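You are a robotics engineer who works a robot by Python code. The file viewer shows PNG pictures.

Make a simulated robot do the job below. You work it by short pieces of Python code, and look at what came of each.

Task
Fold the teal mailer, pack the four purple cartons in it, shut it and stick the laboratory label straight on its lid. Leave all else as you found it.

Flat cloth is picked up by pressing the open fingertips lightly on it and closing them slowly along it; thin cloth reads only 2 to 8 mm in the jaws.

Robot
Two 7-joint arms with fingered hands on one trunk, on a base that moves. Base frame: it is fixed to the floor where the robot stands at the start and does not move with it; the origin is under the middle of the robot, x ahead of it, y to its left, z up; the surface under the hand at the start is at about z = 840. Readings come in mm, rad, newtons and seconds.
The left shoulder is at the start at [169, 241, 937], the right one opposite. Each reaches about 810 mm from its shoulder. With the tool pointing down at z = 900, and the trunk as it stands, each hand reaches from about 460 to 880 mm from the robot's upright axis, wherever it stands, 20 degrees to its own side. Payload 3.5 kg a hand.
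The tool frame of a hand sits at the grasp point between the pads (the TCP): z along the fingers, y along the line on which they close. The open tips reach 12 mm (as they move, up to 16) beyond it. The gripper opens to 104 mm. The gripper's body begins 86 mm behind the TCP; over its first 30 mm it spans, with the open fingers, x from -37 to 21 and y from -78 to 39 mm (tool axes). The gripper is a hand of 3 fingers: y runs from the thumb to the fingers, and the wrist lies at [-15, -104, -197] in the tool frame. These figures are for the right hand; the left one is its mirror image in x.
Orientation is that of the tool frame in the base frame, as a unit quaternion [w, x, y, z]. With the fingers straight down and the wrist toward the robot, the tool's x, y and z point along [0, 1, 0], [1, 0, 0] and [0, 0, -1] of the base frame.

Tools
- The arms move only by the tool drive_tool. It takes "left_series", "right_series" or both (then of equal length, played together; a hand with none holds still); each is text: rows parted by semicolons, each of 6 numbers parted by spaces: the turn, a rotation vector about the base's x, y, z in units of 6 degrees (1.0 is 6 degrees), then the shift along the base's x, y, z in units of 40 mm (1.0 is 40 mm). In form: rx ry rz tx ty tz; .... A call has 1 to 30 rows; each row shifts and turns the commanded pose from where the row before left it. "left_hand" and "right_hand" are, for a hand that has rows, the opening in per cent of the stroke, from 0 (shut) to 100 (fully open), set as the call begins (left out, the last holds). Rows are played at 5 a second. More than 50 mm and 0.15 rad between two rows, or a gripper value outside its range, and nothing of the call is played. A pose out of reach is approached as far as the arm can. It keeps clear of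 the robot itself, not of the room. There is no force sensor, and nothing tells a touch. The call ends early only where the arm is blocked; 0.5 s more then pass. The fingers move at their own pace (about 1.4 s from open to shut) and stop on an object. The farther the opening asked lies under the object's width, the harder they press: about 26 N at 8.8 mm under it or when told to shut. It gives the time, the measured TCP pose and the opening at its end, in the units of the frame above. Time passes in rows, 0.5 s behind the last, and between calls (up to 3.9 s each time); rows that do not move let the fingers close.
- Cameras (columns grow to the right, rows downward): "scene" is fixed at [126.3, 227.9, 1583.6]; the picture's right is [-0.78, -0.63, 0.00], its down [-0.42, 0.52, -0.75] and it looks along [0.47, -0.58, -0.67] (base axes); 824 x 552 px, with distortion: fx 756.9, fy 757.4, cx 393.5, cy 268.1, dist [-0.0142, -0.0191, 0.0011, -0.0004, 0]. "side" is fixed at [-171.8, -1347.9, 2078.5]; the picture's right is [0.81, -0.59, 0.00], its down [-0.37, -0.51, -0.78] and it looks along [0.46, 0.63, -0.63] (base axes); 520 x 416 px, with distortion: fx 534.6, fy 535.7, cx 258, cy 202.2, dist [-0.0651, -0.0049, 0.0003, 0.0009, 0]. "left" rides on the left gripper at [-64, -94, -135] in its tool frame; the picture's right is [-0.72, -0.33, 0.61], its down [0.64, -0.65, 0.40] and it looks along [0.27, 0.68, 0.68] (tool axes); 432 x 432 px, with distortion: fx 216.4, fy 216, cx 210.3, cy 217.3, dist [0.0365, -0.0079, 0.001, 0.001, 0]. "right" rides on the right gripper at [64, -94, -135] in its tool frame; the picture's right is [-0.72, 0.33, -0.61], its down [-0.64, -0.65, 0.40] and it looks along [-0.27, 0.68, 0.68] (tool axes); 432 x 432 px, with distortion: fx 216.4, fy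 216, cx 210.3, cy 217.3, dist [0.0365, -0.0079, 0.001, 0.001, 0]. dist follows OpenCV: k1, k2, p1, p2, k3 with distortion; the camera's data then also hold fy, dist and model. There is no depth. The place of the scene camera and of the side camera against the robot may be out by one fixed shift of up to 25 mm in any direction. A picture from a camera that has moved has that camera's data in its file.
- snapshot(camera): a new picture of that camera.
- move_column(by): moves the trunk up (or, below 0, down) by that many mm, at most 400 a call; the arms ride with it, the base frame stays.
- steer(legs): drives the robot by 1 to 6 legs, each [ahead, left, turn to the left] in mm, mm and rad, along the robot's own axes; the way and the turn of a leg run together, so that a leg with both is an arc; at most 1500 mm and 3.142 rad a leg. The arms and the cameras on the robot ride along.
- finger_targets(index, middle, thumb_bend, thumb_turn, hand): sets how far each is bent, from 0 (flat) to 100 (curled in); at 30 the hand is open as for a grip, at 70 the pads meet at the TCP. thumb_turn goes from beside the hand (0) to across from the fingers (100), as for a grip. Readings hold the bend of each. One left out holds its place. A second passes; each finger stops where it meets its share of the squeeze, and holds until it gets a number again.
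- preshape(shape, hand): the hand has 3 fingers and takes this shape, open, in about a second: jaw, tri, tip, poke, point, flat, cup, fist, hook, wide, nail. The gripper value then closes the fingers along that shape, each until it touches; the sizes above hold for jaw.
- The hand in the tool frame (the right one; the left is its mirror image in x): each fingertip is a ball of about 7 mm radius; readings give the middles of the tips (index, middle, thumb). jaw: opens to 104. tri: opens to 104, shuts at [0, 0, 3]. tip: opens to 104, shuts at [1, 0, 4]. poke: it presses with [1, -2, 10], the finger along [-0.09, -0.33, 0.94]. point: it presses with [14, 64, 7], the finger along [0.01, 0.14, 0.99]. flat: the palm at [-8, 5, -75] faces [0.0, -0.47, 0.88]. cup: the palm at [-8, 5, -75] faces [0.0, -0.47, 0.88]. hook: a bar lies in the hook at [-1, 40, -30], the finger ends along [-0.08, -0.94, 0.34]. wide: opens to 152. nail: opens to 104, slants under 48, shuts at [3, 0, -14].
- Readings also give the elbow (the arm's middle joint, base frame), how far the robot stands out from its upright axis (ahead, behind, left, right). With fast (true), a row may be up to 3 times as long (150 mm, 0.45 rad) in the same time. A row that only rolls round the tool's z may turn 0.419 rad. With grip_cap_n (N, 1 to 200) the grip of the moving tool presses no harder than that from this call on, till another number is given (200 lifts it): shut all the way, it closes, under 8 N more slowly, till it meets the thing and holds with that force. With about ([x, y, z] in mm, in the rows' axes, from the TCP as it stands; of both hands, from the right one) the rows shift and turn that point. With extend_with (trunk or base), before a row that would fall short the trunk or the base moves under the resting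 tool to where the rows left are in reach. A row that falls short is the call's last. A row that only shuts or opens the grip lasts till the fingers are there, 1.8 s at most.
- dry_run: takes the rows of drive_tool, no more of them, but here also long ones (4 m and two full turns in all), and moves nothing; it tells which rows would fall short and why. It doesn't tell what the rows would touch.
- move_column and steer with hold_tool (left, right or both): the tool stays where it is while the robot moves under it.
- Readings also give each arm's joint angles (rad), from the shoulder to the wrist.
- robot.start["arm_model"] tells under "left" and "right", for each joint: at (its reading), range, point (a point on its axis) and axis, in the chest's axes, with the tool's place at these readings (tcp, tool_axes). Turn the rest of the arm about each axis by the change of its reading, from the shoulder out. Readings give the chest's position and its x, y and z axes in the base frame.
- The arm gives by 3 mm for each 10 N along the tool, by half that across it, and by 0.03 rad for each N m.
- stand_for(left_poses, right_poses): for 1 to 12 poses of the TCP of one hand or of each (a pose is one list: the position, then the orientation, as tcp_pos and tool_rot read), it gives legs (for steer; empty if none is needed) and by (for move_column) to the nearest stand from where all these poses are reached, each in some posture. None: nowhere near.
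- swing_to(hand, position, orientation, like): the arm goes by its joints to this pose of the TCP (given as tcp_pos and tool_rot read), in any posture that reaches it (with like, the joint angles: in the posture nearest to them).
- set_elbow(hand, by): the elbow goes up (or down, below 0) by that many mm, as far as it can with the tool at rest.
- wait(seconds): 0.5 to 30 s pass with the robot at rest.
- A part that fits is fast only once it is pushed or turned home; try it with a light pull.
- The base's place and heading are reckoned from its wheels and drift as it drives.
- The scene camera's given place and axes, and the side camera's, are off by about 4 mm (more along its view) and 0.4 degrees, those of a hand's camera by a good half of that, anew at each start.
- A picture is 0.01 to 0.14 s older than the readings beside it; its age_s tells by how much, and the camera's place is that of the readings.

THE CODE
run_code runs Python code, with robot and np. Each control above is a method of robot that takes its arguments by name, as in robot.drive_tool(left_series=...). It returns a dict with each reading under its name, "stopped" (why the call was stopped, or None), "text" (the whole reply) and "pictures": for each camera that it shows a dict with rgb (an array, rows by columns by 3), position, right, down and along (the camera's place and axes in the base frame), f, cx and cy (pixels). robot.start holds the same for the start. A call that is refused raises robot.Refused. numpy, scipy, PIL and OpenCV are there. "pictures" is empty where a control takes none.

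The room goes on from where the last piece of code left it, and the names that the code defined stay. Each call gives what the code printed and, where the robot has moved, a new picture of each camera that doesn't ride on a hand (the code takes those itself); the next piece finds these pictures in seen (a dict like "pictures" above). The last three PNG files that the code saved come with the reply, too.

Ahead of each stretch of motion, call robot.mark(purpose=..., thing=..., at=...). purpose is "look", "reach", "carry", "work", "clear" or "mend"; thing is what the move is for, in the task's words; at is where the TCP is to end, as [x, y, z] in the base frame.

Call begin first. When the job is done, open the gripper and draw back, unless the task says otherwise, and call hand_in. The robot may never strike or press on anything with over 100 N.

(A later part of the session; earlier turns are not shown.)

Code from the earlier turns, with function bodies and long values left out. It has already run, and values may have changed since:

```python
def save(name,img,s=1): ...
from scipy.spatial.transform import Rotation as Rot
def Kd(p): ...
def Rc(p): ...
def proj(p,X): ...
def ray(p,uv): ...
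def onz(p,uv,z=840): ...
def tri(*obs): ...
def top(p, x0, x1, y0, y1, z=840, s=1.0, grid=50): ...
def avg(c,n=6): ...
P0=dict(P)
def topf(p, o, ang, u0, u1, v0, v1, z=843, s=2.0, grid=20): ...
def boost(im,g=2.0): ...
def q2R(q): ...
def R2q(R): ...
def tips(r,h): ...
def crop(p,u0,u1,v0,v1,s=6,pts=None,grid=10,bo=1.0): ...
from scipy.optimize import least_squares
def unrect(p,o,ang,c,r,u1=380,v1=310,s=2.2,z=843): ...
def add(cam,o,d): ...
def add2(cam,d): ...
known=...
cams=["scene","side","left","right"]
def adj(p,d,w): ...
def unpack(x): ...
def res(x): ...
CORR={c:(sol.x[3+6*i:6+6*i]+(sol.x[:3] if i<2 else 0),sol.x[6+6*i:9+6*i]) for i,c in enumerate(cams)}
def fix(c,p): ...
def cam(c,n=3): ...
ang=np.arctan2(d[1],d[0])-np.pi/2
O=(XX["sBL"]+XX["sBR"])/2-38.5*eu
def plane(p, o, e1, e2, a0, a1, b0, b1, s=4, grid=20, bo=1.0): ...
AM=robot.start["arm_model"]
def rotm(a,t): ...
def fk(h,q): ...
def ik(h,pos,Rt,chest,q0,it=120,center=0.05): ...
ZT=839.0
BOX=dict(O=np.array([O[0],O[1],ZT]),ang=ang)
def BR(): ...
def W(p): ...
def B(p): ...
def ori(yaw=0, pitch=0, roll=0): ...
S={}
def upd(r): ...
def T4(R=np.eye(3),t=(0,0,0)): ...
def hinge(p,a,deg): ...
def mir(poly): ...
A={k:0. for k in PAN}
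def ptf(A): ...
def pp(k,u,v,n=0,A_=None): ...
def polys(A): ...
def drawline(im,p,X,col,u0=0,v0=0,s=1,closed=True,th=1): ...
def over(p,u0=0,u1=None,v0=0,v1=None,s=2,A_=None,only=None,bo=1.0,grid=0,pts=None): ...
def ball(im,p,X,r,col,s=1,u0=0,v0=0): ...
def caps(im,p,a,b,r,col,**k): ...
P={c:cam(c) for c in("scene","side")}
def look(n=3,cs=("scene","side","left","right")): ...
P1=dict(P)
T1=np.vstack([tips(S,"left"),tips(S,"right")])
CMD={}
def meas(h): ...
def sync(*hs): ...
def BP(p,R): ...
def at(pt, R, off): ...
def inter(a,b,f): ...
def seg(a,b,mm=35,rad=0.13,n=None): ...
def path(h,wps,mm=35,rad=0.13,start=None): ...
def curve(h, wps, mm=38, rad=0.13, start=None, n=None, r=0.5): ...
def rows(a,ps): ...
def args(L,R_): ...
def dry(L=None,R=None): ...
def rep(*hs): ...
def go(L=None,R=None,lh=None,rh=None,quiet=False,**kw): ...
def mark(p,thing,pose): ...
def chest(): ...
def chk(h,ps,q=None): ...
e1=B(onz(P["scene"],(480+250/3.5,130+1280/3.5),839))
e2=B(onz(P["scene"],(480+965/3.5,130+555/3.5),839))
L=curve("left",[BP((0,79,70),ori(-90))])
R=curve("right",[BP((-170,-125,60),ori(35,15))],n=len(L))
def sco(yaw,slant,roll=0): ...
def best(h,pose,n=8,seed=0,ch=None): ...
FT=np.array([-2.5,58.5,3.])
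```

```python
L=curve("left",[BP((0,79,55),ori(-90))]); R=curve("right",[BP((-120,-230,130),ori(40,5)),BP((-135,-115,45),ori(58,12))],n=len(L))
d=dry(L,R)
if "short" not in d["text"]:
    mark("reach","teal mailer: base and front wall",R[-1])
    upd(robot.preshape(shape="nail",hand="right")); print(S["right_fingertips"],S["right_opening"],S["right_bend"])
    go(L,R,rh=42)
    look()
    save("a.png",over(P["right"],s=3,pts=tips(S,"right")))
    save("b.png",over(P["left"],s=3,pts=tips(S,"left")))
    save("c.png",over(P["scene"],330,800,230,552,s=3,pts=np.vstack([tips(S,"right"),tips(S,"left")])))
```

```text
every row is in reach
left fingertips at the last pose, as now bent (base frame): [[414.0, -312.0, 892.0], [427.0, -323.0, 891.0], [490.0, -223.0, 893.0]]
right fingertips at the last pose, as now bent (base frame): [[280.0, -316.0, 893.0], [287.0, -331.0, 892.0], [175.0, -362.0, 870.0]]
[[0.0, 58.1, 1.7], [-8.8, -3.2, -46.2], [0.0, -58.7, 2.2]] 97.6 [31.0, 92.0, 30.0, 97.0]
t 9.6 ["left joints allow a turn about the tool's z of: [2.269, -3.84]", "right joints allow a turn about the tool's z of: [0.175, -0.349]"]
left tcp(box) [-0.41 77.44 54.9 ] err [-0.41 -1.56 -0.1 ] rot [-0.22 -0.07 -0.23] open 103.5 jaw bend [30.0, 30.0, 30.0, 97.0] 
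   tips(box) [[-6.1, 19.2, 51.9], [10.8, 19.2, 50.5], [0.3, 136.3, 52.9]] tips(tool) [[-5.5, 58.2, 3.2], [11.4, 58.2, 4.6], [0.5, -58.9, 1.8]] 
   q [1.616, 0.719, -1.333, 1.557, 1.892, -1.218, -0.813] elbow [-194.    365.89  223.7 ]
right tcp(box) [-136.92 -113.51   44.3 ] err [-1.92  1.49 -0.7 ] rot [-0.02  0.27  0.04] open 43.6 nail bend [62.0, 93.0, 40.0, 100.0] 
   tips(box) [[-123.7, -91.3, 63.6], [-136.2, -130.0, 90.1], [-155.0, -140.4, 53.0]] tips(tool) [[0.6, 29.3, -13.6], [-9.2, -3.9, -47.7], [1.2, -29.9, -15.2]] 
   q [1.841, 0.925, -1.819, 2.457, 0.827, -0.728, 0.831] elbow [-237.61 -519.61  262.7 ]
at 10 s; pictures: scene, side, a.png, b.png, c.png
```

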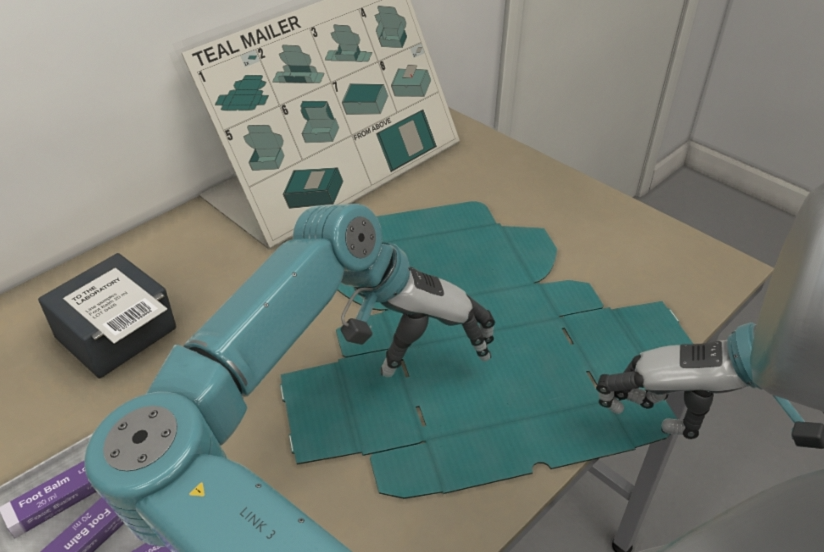

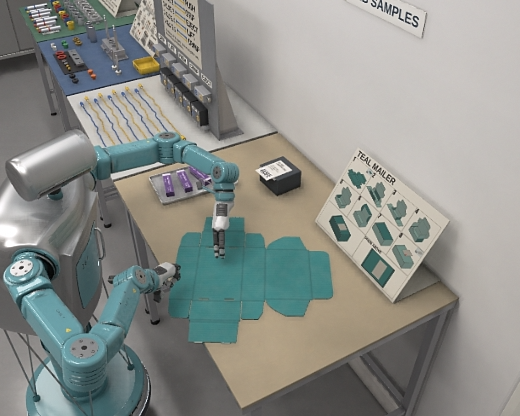

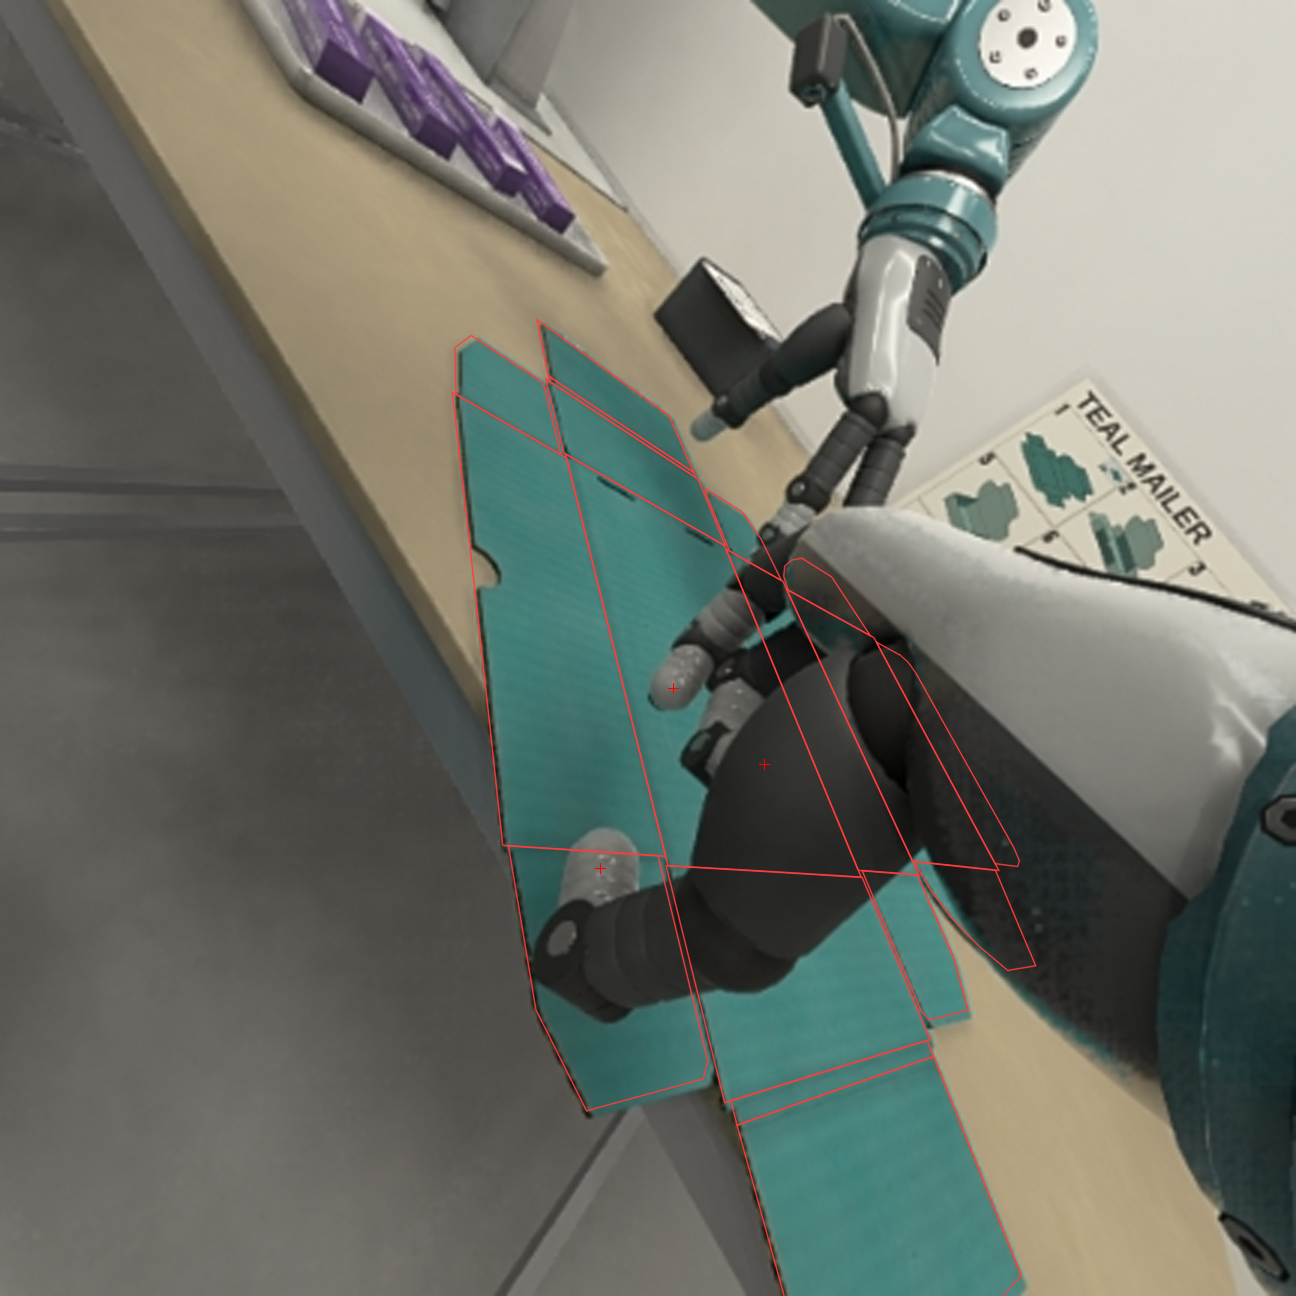

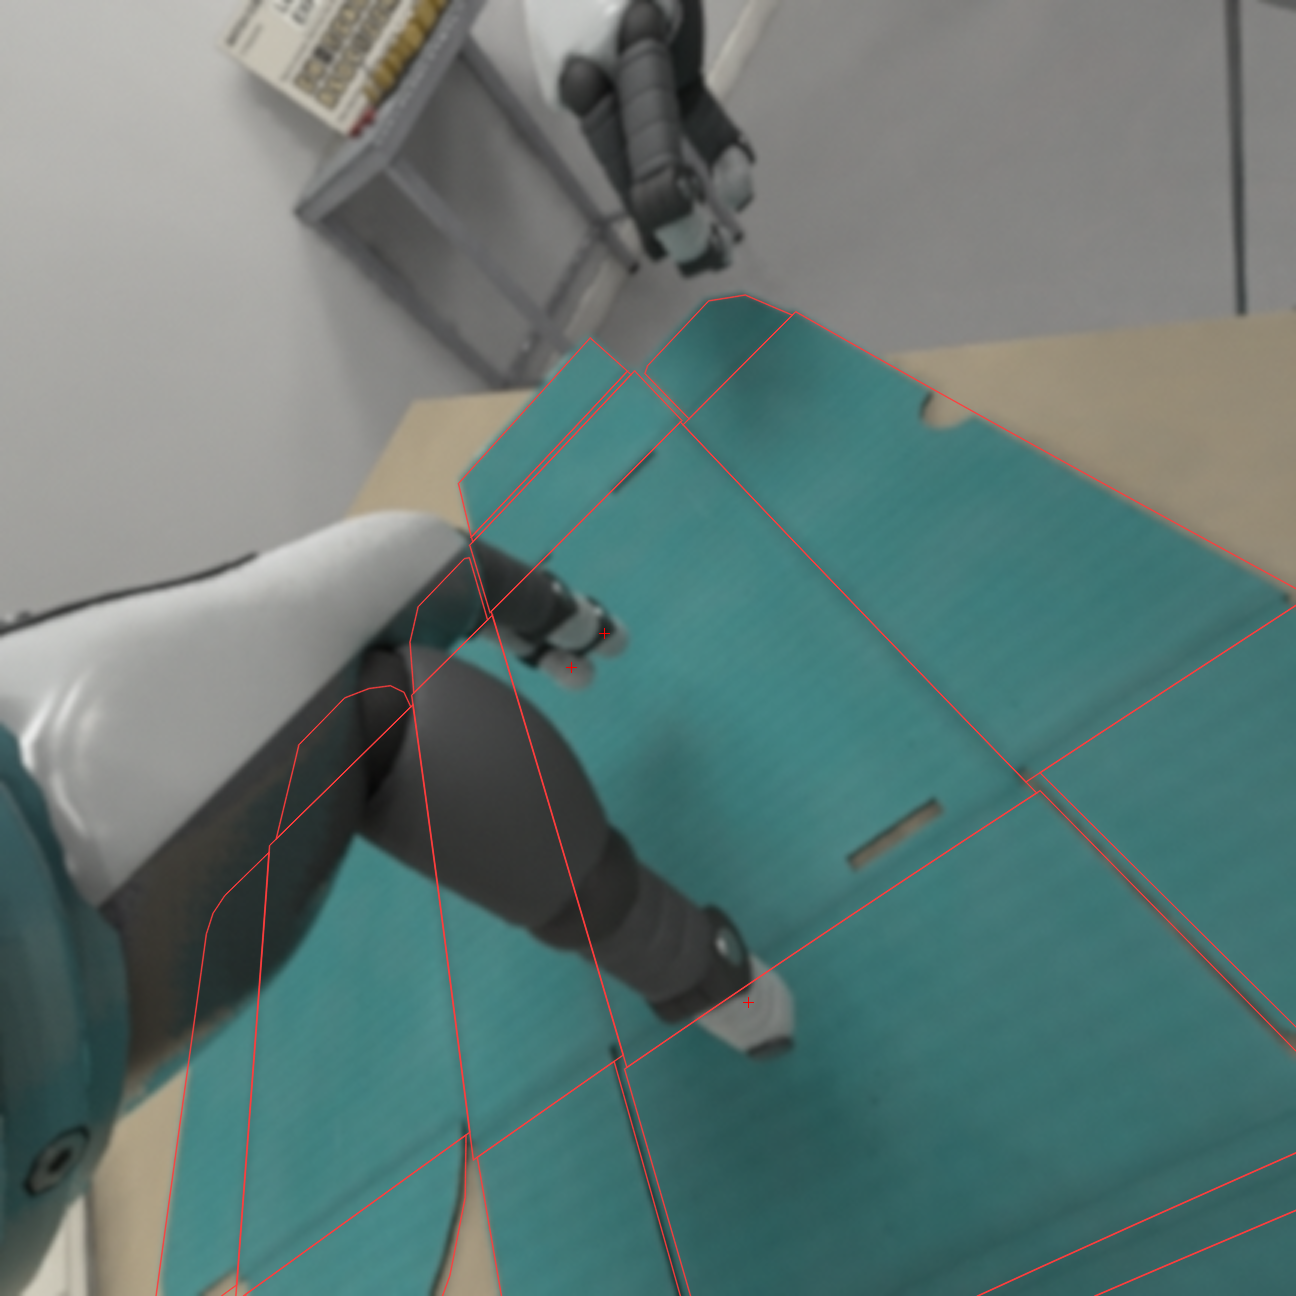

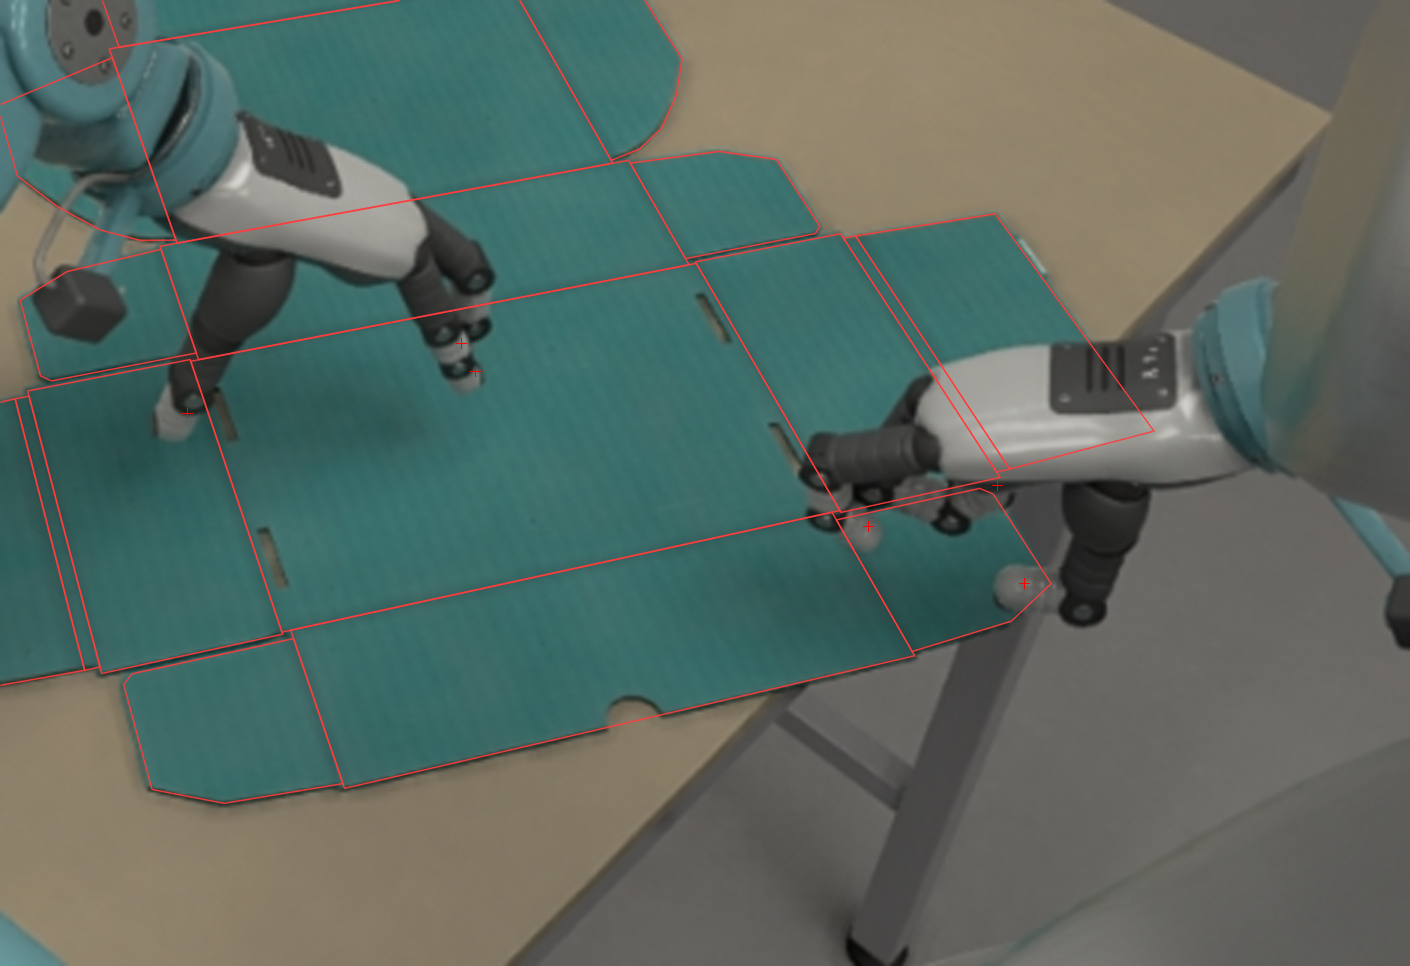

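```python
from scipy.ndimage import map_coordinates
P2=dict(P); T2=np.vstack([tips(S,"left"),tips(S,"right")])
def unfix(c,p):
    d,w=CORR[c]
    if c in("left","right"): d=Rc(p).T@d; w=Rc(p).T@w
    return adj(p,-d,-w)
views=[(c,0,P0[c]) for c in cams]+[(c,1,unfix(c,Q[c])) for Q in(P1,P2) for c in cams]
# outline segments with outward normal to the left of travel
half=[((349,0),(349,80)),((332,101),(286,101)),((275,110),(256,168)),((256,168),(205,168)),((138,158),(141,120)),((126,182),(138,158)),((82,182),(126,182)),
((70,197),(67,264)),((67,264),(54,264)),((22,264),(-22,264)),((-54,264),(-67,264)),((-67,264),(-70,197)),((-82,182),(-126,182)),((-126,182),(-138,158)),((-138,158),(-141,116)),((-143,112),(-143,20))]
cen={0:(320,40),1:(310,0),2:(230,130),3:(230,130),4:(100,150),5:(100,150),6:(100,150),7:(0,230),8:(0,230),9:(0,230),10:(0,230),11:(0,230),12:(-100,150),13:(-100,150),14:(-100,150),15:(-100,60)}
SM=[]
for i,(a,b) in enumerate(half):
    a=np.array(a,float);b=np.array(b,float);d=b-a;Ln=np.linalg.norm(d);n=np.array([-d[1],d[0]])/Ln
    if n@(a-cen[i])<0:n=-n
    for f in np.linspace(.15,.85,max(2,int(Ln/12))):
        for s in(1,-1): SM.append((np.r_[(a+f*d)*[1,s],0],np.r_[n*[1,s],0],np.r_[d/Ln*[1,s],0],i))
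def edge(p,X,n3,t3,span=7):
    q=proj(p,X); H,Wd=p["rgb"].shape[:2]
    if not(8<q[0]<Wd-8 and 8<q[1]<H-8): return None
    t=proj(p,X+t3)-q; t/=np.linalg.norm(t); n=np.array([-t[1],t[0]]); k=n@(proj(p,X+n3)-q)
    if k<0:n=-n;k=-k
    sp=max(4,span*k); s=np.arange(-sp,sp+.01,.25); im=p["rgb"].astype(float)
    pr=np.mean([[map_coordinates(im[...,ch],(q[None]+s[:,None]*n+o*t)[:,::-1].T,order=1,mode="nearest") for ch in range(3)] for o in(-1,0,1)],0)
    g=pr[1]-pr[0]; a=g[:4].mean(); b=g[-4:].mean()
    if a<35 or b>-8: return None
    j=np.where(g<(a+b)/2)[0][0]
    if j==0 or (g[j:]>(a+b)/2).any(): return None
    s0=s[j-1]+.25*(g[j-1]-(a+b)/2)/(g[j-1]-g[j]); return q+s0*n,n
ED=[]
for c,t_,p in views:
    pf=fix(c,p); e=[]
    for X,n,t,i in SM:
        r=edge(pf,W(X+[0,0,2]),BR()@n,BR()@t)
        if r: e.append((X,n,i,r[0],r[1]))
    ED.append([np.array(z) for z in zip(*e)] if e else None); print(c,t_,len(e),end="; ")
known2=[(0,c,Xk,uv) for c,Xk,uv in known]+[(1,"scene",T1[0],(480+330/3.5-.5,130+174/3.5-.5)),(1,"scene",T1[1],(480+272/3.5-.5,130+185/3.5-.5)),(1,"scene",T1[2],(480+504/3.5-.5,130+434/3.5-.5)),
 (1,"scene",T2[0],(330+463/3-.5,230+376/3-.5)),(1,"scene",T2[2],(330+175/3-.5,230+420/3-.5)),(1,"scene",T2[3],(330+864/3-.5,230+531/3-.5)),(1,"scene",T2[5],(330+1019/3-.5,230+586/3-.5))]
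def drift(x,X): # reported (time 1) -> start frame
    c=np.array([-55,-45,0.]); return (X-c)@rotm([0,0,1],x[29]).T+c+[x[27],x[28],0]
def camx(x,c,t_,p):
    i=cams.index(c); d=x[3+6*i:6+6*i];w=x[6+6*i:9+6*i]
    if i<2: return adj(p,d+x[:3],w)
    q=adj(p,Rc(p).T@d,Rc(p).T@w)
    if t_: q=adj(q,drift(x,q["position"])-q["position"],np.array([0,0,x[29]]))
    return q
def res2(x,verbose=False):
    r=[x[:3]/15,x[27:29]/5,x[29:30]/.015,x[34:50]/1.0]
    for i in range(4): r+=[x[3+6*i:6+6*i]/(2.5 if i<2 else 1.5), x[6+6*i:9+6*i]/(0.005 if i<2 else 0.003)]
    Rb=rotm([0,0,1],x[32])
    for j,((c,t_,p),e) in enumerate(zip(views,ED)):
        if e is None: continue
        q=camx(x,c,t_,p); z=x[50+6*j:56+6*j]; r+=[z[:3]/.4,z[3:]/.001]; q=adj(q,z[:3],z[3:])
        Xw=(e[0]+e[1]*x[34:50][e[2]][:,None])@Rb.T+[x[30],x[31],x[33]]
        rr=((proj(q,Xw)-e[3])*e[4]).sum(1); r.append(rr/0.5)
        if verbose: print(c,t_,np.round(rr.std(),2),z[:3],z[3:]*57.3)
    for t_,c,Xk,uv in known2:
        rr=proj(camx(x,c,0,P0[c]),drift(x,Xk) if t_ else Xk)-uv; r.append(rr/1.0)
        if verbose: print(c,t_,rr)
    return np.concatenate(r)
x0=np.zeros(50+6*len(views)); x0[30:34]=[O[0],O[1],ang,841]
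sc=np.ones_like(x0); sc[[6,7,8,12,13,14,18,19,20,24,25,26,29,32]]=.002; sc[50:]=np.tile([1,1,1,.002,.002,.002],len(views))
s2=least_squares(res2,x0,x_scale=sc,loss="soft_l1"); x=s2.x; print(); res2(x,True)
print(x[:3],x[3:27].reshape(4,6)*[1,1,1,57.3,57.3,57.3],"drift",x[27:29],x[29]*57.3,"box",x[30:32],x[32]*57.3,x[33],x[34:50])
```

```text
scene 0 58; side 0 81; left 0 34; right 0 47; scene 1 46; side 1 91; left 1 62; right 1 28; scene 1 75; side 1 87; left 1 23; right 1 44; 
scene 0 0.11 [-0.01  0.13  0.03] [ 0.01 -0.    0.03]
side 0 0.09 [ 0.01  0.01 -0.01] [-0.   -0.   -0.01]
left 0 0.11 [-0.06  0.   -0.08] [ 0.01  0.02 -0.01]
right 0 0.16 [ 0.17 -0.02  0.04] [-0.   -0.04 -0.01]
scene 1 0.13 [ 0.04 -0.06 -0.07] [ 0.01 -0.01  0.01]
side 1 0.09 [ 0.01 -0.01 -0.  ] [-0.   -0.01 -0.01]
left 1 0.13 [-0.12 -0.2   0.11] [-0.04  0.01 -0.01]
right 1 0.06 [-0.08  0.17 -0.17] [0.03 0.06 0.02]
scene 1 0.09 [0.05 0.03 0.01] [ 0.01 -0.01  0.02]
side 1 0.1 [ 0.02  0.01 -0.  ] [-0.   -0.   -0.01]
left 1 0.15 [ 0.09 -0.06  0.02] [-0.01 -0.01  0.01]
right 1 0.1 [-0.12  0.    0.12] [-0.   -0.02 -0.  ]
scene 0 [ 0.48 -0.04]
scene 0 [ 0.71 -0.01]
scene 0 [-0.17 -0.16]
scene 0 [-2.53 -1.24]
side 0 [-0.56 -0.1 ]
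side 0 [-0.05 -0.23]
side 0 [-0.6   0.39]
scene 1 [0.01 0.54]
scene 1 [0.69 1.01]
scene 1 [-0.34  0.41]
scene 1 [ 1.46 -0.32]
scene 1 [ 1.02 -0.44]
scene 1 [-0.39 -0.52]
scene 1 [0.22 0.28]
[ -5.65   1.03 -13.18] [[ 0.39 -1.5   0.35  0.22 -0.14 -0.13]
 [-0.55  1.55 -0.64 -0.03  0.09  0.04]
 [ 0.95 -0.94 -4.11  0.04  0.16  0.09]
 [-2.1  -0.18 -2.27  0.05  0.08 -0.19]] drift [0.22 0.69] 0.2607894038339618 box [ 405.83 -332.79] -37.25786977956855 841.4790959831611 [ 0.13  0.32  0.8  -0.19 -0.24 -0.55  0.08 -0.54 -0.27 -0.21  0.12 -0.46  0.45 -0.25  0.1   0.12]
at 10 s; pictures: none, as the robot has not moved
```

```python
def undrift(X):
    c=np.array([-55,-45,0.]); return (X-c-[x[27],x[28],0])@rotm([0,0,1],x[29])+c
for i,c in enumerate(cams):
    d=x[3+6*i:6+6*i];w=x[6+6*i:9+6*i]
    if i<2:
        p0=P0[c]["position"]; CORR[c]=(undrift(p0+d+x[:3])-p0,w-[0,0,x[29]])
    else: CORR[c]=(d.copy(),w.copy())
ZT=840.0
BOX["O"]=undrift(np.array([x[30],x[31],ZT])); BOX["ang"]=x[32]-x[29]; print(BOX)
look(2)
eA=B(onz(P["left"],(1290/3,311/3),840)); eB=B(onz(P["left"],(900/3,354/3),840)); eC=B(onz(P["left"],(420/3,401/3),840)); print(eA,eB,eC)
print(B(onz(P["right"],(200/3,300/3),840)),B(onz(P["right"],(470/3,672/3),840)))
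R_,t_=meas("right")[1],meas("right")[0]
save("a.png",plane(P["scene"],t_,R_[:,1],-R_[:,2],-100,80,-20,140,s=6,grid=10))
save("b.png",plane(P["right"],t_,R_[:,1],-R_[:,2],-100,80,-20,140,s=6,grid=10))
TH_=np.array(S["right_fingertips"][2])
for yw,pt in((50,20),(55,25),(60,25),(60,30)):
    print(yw,pt); chk("right",[at((-152,-110,-9),ori(yw,pt),TH_),at((-135,-100,-9),ori(yw,pt),TH_),at((-110,-100,45),ori(yw,pt-10),TH_),at((-50,-100,55),ori(yw-10,0),TH_)])
```

```text
{'O': array([ 404.29, -335.57,  840.  ]), 'ang': np.float64(-0.6547759019791015)}
[-204.08   54.92    0.  ] [-149.54  -38.79    0.  ] [  81.42 -437.69    0.  ]
[-245.44   79.75    0.  ] [-149.23  -51.89    0.  ]
50 20
right ['0/0.08/el131', '0/0.15/el108', '0/0.23/el158', '0/0.53/el199']
55 25
right ['0/0.10/el134', '0/0.17/el112', '0/0.22/el152', '0/0.55/el196']
60 25
right ['0/0.14/el143', '0/0.20/el121', '0/0.25/el157', '0/0.57/el194']
60 30
right ['0/0.14/el139', '0/0.20/el121', '0/0.23/el157', '0/0.57/el197']
at 10 s; pictures: a.png, b.png
```

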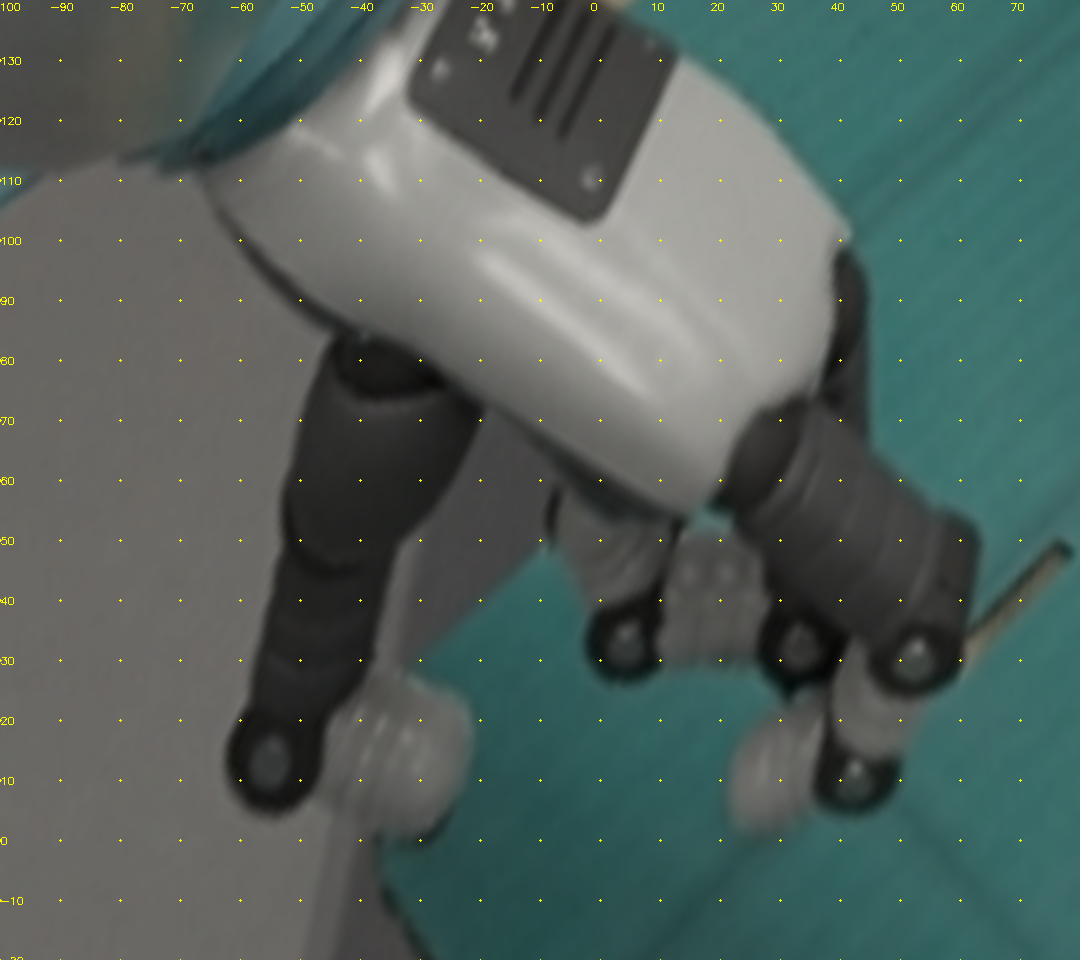

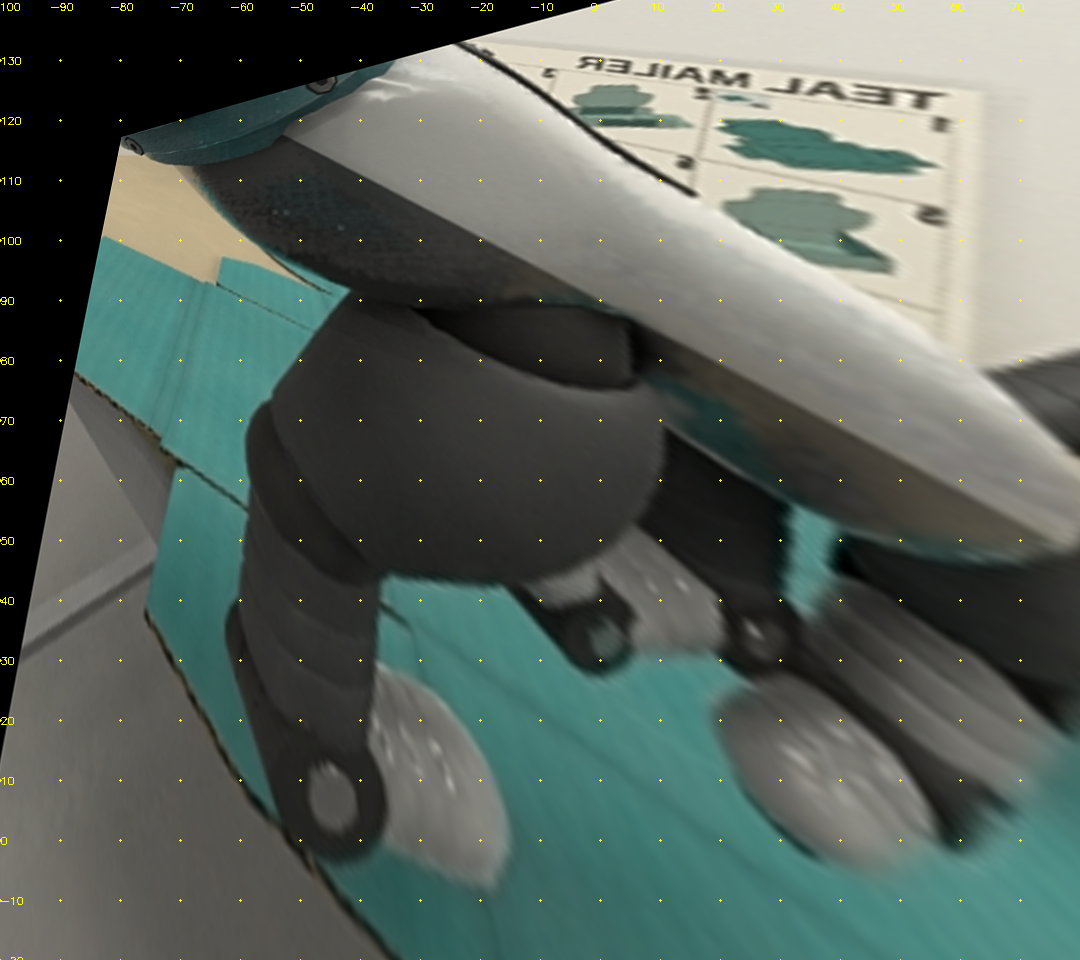

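```python
L=path("left",[BP((0,79,20),ori(-90))+(20,),BP((0,79,8.5),ori(-90))+(6,)])
Ro=ori(49,28)
R=path("right",[at((-161,-127,22),Ro,TH_)+(20,),at((-160,-126,-11),Ro,TH_)+(17,),at((-138,-105,-11),Ro,TH_)+(12,)])
d=dry(L,R)
if "short" not in d["text"]:
    mark("reach","teal mailer: base and front wall",R[-1])
    go(L,R)
    look(2)
    save("a.png",over(P["right"],s=3,pts=tips(S,"right"),only=["F"]))
    save("c.png",over(P["scene"],330,800,230,552,s=3,pts=np.vstack([tips(S,"right"),tips(S,"left")])))
```

```text
right hand would fall short: row 2, 3 (row 2: joint 4 at its end (1 is at the shoulder); short by 7.0 mm and 0.087 rad; another posture of the arm reaches the last pose; with extend_with the robot looks for a place from which the rows are in reach)
left fingertips at the last pose, as now bent (base frame): [[413.0, -315.0, 846.0], [426.0, -326.0, 845.0], [489.0, -226.0, 847.0]]
right fingertips at the last pose, as now bent (base frame): [[282.0, -323.0, 856.0], [240.0, -342.0, 870.0], [230.0, -334.0, 829.0]]
at 10 s; pictures: scene, side
```

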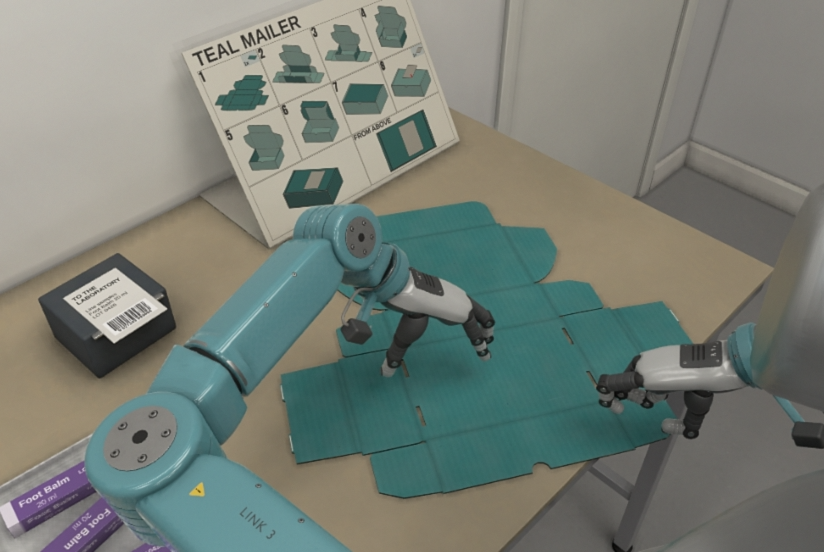

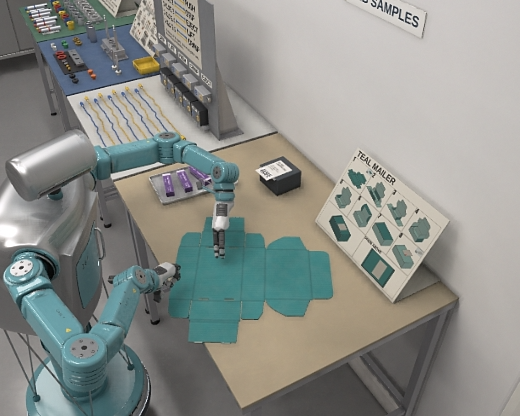

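```python
def ok(L=None,R=None):
    t=robot.dry_run(**args(L,R))["text"]
    if "short" in t: print(t.split("\n")[0]); return False
    return True
for y0,p0,y1,p1 in((60,18,54,26),(63,18,57,26),(66,18,60,26)):
    R=path("right",[at((-160,-125,22),ori(y0,p0),TH_)+(20,),at((-159,-124,-11),ori(y1,p1),TH_)+(17,),at((-138,-105,-11),ori(y1-5,28),TH_)+(12,)])
    if ok(L,R):
        print(y1); mark("reach","teal mailer: base and front wall",R[-1])
        go(L,R); YW=y1-5
        look(2)
        save("a.png",over(P["right"],100,330,130,400,s=3.5,pts=tips(S,"right"),only=["F"]))
        break
```

```text
54
t 11.4 ["left joints allow a turn about the tool's z of: [2.269, -3.491]", "right joints allow a turn about the tool's z of: [1.571, -5.411]"]
left tcp(box) [-0.43 79.56 13.2 ] err [-0.43  0.56  4.7 ] rot [-0.94 -0.08  0.17] open 103.0 jaw bend [30.0, 30.0, 30.0, 97.0] 
   tips(box) [[-5.8, 21.3, 11.0], [10.2, 20.9, 11.4], [-0.1, 138.4, 10.4]] tips(tool) [[-5.5, 58.2, 3.2], [10.5, 58.7, 2.8], [0.5, -58.9, 1.8]] 
   q [1.557, 0.717, -1.377, 1.543, 1.876, -1.133, -0.867] elbow [-195.66  371.44  205.3 ]
right tcp(box) [-117.76  -80.62  -10.  ] err [-2.66 -0.14  0.38] rot [-0.02  0.26 -0.07] open 43.6 nail bend [62.0, 93.0, 40.0, 100.0] 
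   tips(box) [[-105.3, -65.5, 15.7], [-127.6, -106.1, 30.3], [-140.7, -105.1, -10.5]] tips(tool) [[0.6, 29.3, -13.6], [-9.2, -3.9, -47.7], [1.2, -29.9, -15.2]] 
   q [1.272, 0.888, -1.641, 2.409, 0.003, -0.764, 1.178] elbow [-256.13 -507.96  151.1 ]
at 11 s; pictures: scene, side, a.png
```

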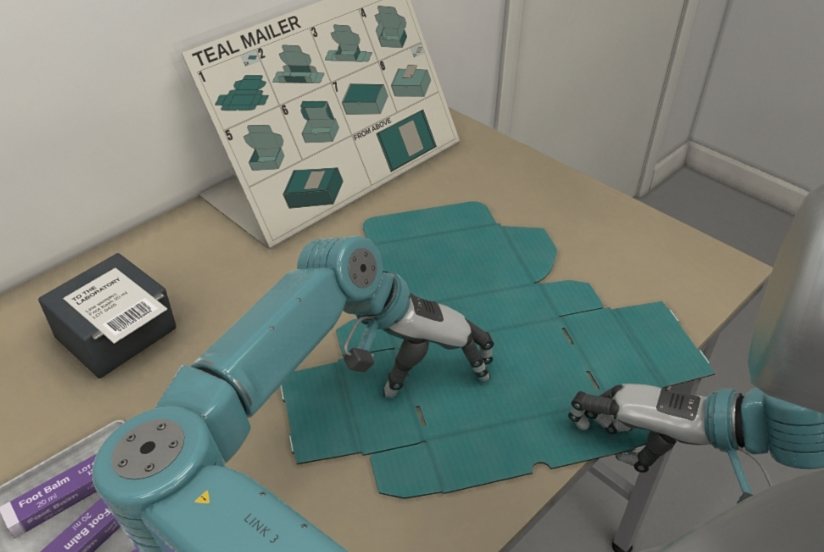

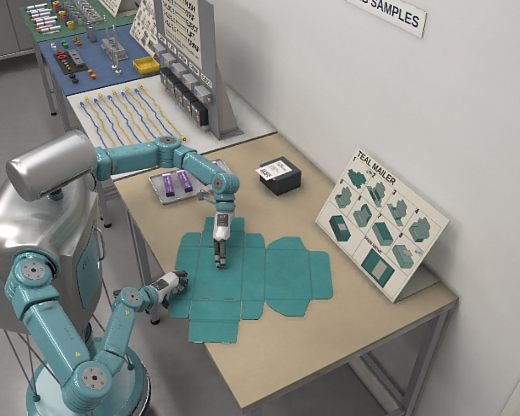

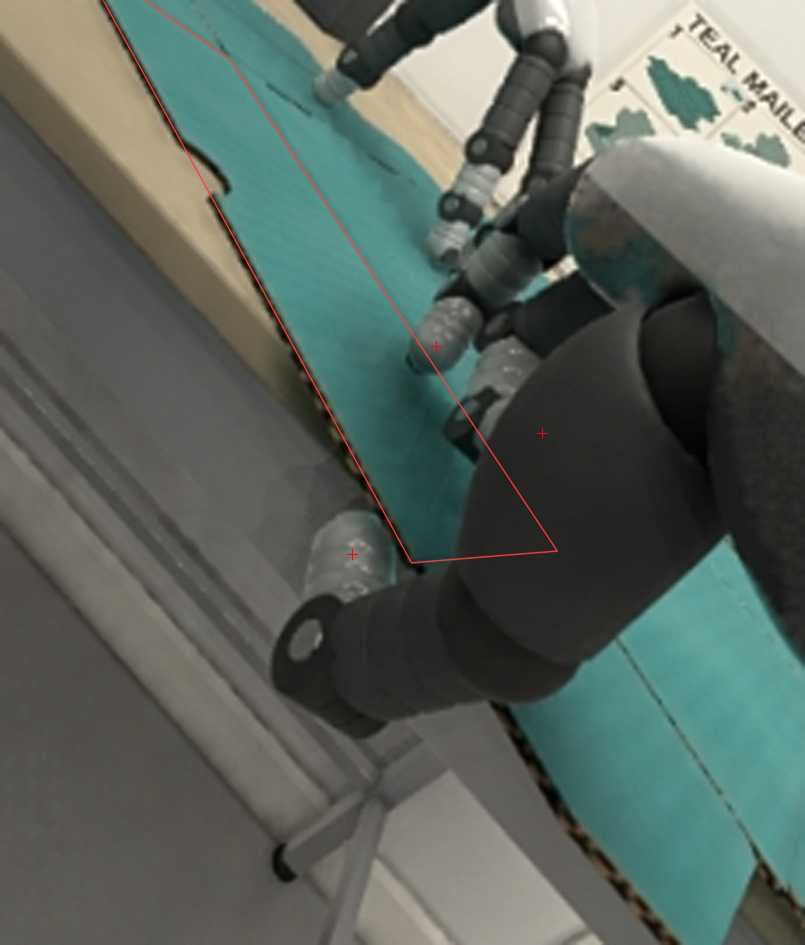

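```python
def arcF(th,r,v,n=-9.5): return pp("F",-72-r,v,n,{"F":th})
R=[]
for th,r_,v,yw,pt in[(0,63,-103,47,28),(6,62,-102,46,28),(15,61,-101,45,27),(27,60,-100,45,25),(40,58,-99,45,22),(53,57,-98,44,19),(66,56,-97,43,16),(79,55,-96,42,13),(92,55,-95,41,11),(104,55,-95,40,10),(113,55,-95,40,10),(118,55,-95,40,10),(118,55,-95,40,10)]:
    R.append(at(arcF(th,r_,v)+[2,0,0],ori(yw,pt),TH_))
if ok(None,R):
    mark("work","teal mailer: front wall",R[-1]); go(None,R); look(2)
    A["F"]=118
    save("a.png",over(P["scene"],330,800,230,552,s=2.5,only=["F","FL","FR","base"]))
```

```text
t 14.3 ["right joints allow a turn about the tool's z of: [2.269, -3.491]"]
right tcp(box) [-28.62 -75.85  43.8 ] err [-1.41 -0.55 -0.45] rot [ 0.04  0.16 -0.28] open 43.7 nail bend [62.0, 93.0, 42.0, 100.0] 
   tips(box) [[-8.6, -58.5, 62.2], [-31.9, -90.7, 90.1], [-53.2, -95.0, 53.8]] tips(tool) [[0.6, 29.3, -13.6], [-9.2, -3.9, -47.7], [1.0, -28.9, -15.2]] 
   q [1.702, 0.648, -1.595, 2.11, 0.813, -0.993, 0.977] elbow [-181.21 -449.05  231.3 ]
at 14 s; pictures: scene, side, a.png
```

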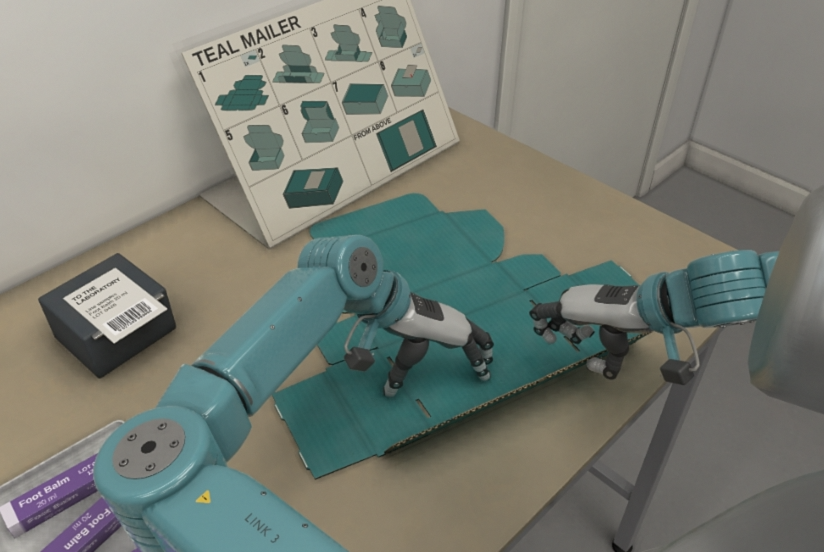

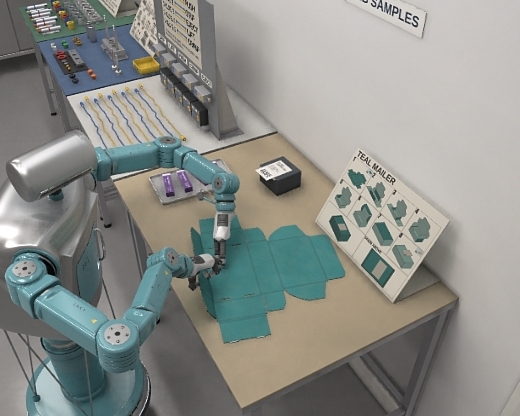

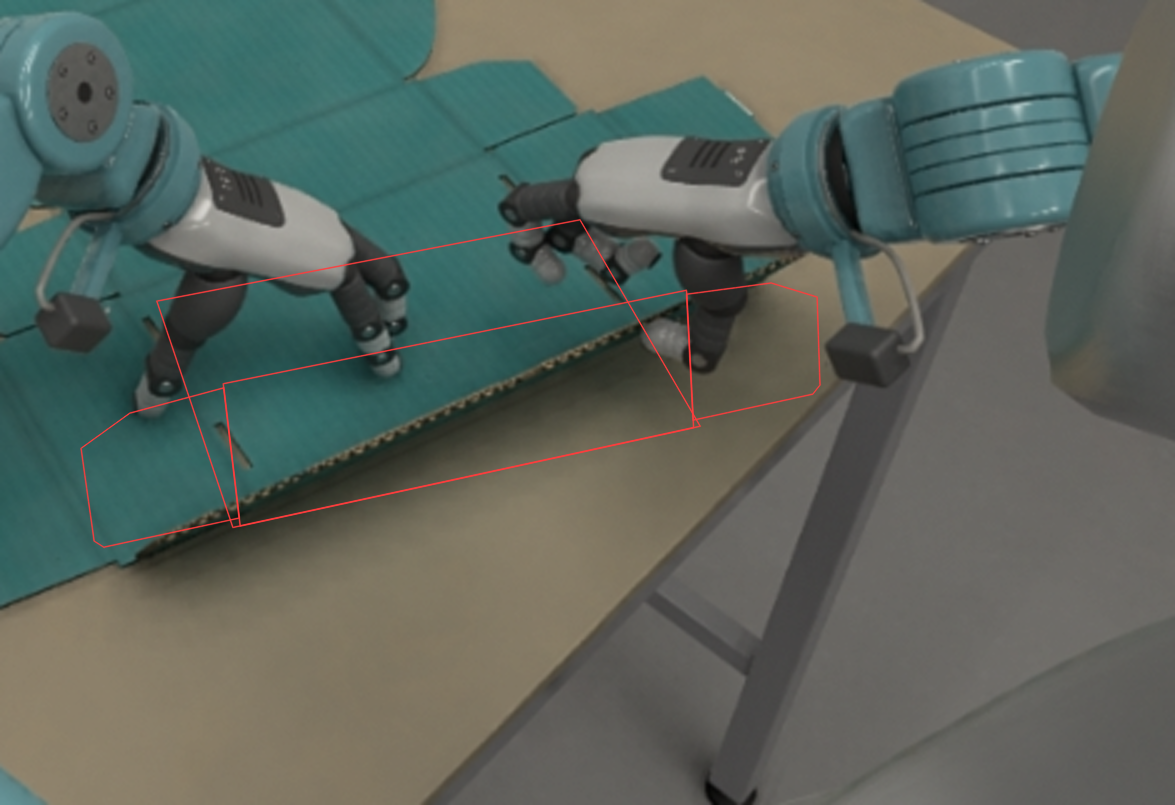

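```python
def fitpts(pts,free=(),pose=True,pri=None):
    # pts: (cam, panel, u, v, n, px, py)
    def f(z):
        A2=dict(A); A2.update(zip(free,z[3:])); Tm=ptf(A2); Rb=rotm([0,0,1],z[2]); r=[]
        for c,k,u,v,n,px,py in pts:
            r.append(proj(P[c],(Tm[k]@[u,v,n,1])[:3]@Rb.T+[z[0],z[1],ZT])-[px,py])
        r.append((z[:3]-z0[:3])*(np.array([1e-3]*3) if pose else np.array([10,10,1000])))
        r.append((z[3:]-z0[3:])*0.005)
        return np.concatenate(r)
    z0=np.r_[BOX["O"][:2],BOX["ang"],[A[k] for k in free]]
    s=least_squares(f,z0,x_scale=np.r_[1,1,.01,np.ones(len(free))]); z=s.x
    BOX["O"]=np.array([z[0],z[1],ZT]);BOX["ang"]=z[2];A.update(zip(free,z[3:]))
    print("box",z[:2],np.degrees(z[2]).round(2),{k:round(A[k],1) for k in free},"res",s.fun[:2*len(pts)].round(1))
def fitflat(cs=("scene","side","left","right"),skip=(),it=3):
    for k in range(it):
        E=[]
        for c in cs:
            for X,n,t,i in SM:
                if i in skip or (i,np.sign(X[1])) in skip: continue
                r=edge(P[c],W(X+[0,0,2]),BR()@n,BR()@t)
                if r:E.append((c,X+[0,0,2],r[0],r[1]))
        def f(z):
            Rb=rotm([0,0,1],z[2]); return np.array([(proj(P[c],X@Rb.T+[z[0],z[1],ZT])-q)@n for c,X,q,n in E])
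        s=least_squares(f,np.r_[BOX["O"][:2],BOX["ang"]],x_scale=[1,1,.01],loss="soft_l1",f_scale=.5);z=s.x
        BOX["O"]=np.array([z[0],z[1],ZT]);BOX["ang"]=z[2]
    print("box",z[:2],np.degrees(z[2]).round(2),len(E),np.median(np.abs(s.fun)).round(2))
BOX0=dict(BOX)
A["F"]=70
fitpts([("scene","IR",67,-264,1,611,260),("scene","IL",-67,264,1,315,476),("scene","IL",67,264,1,273,393),("scene","base",-38.5,111,1,423,408),("scene","DR",256,-168,1,486,210)])
fitflat(skip=(12,13,14,15))
rep()
for th in(60,70,80): A["F"]=th; print(th,proj(P["scene"],W(pp("F",-143,0))))
A["F"]=70
save("a.png",over(P["scene"],260,700,230,500,s=2.5,only=["F","FL","FR","base"]))
save("b.png",over(P["right"],s=2.2,only=["F","FL","FR","base"]))
```

```text
box [ 435.54 -353.57] -24.12 {} res [ 1.  -0.6 -0.1  1.6 -1.4 -0.3  0.4 -0.7  0.3 -1.6]
box [ 435.96 -352.17] -23.99 161 0.14
left tcp(box) [-16.51  78.76  12.4 ] err [ 0.69 -0.34  3.9 ] rot [-1.13 -0.22 -0.04] open 103.6 jaw bend [30.0, 30.0, 29.0, 97.0] 
   tips(box) [[-35.5, 23.4, 10.2], [-20.0, 19.0, 9.6], [-2.7, 136.4, 9.3]] tips(tool) [[-5.5, 58.2, 3.2], [10.6, 58.8, 4.0], [-0.1, -59.3, 2.0]] 
   q [1.56, 0.716, -1.375, 1.543, 1.876, -1.136, -0.869] elbow [-141.73  406.34  208.4 ]
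right tcp(box) [-81.24 -64.77  43.8 ] err [-1.5  -0.21 -0.45] rot [ 0.08  0.15 -0.28] open 43.7 nail bend [62.0, 93.0, 42.0, 100.0] 
   tips(box) [[-57.7, -52.6, 62.2], [-87.9, -78.4, 90.1], [-109.6, -77.6, 53.8]] tips(tool) [[0.6, 29.3, -13.6], [-9.2, -3.9, -47.7], [1.0, -28.9, -15.2]] 
   q [1.702, 0.648, -1.595, 2.11, 0.813, -0.993, 0.977] elbow [-316.87 -391.94  231.3 ]
60 [538.88 381.14]
70 [533.64 371.39]
80 [527.86 362.48]
at 14 s; pictures: a.png, b.png
```

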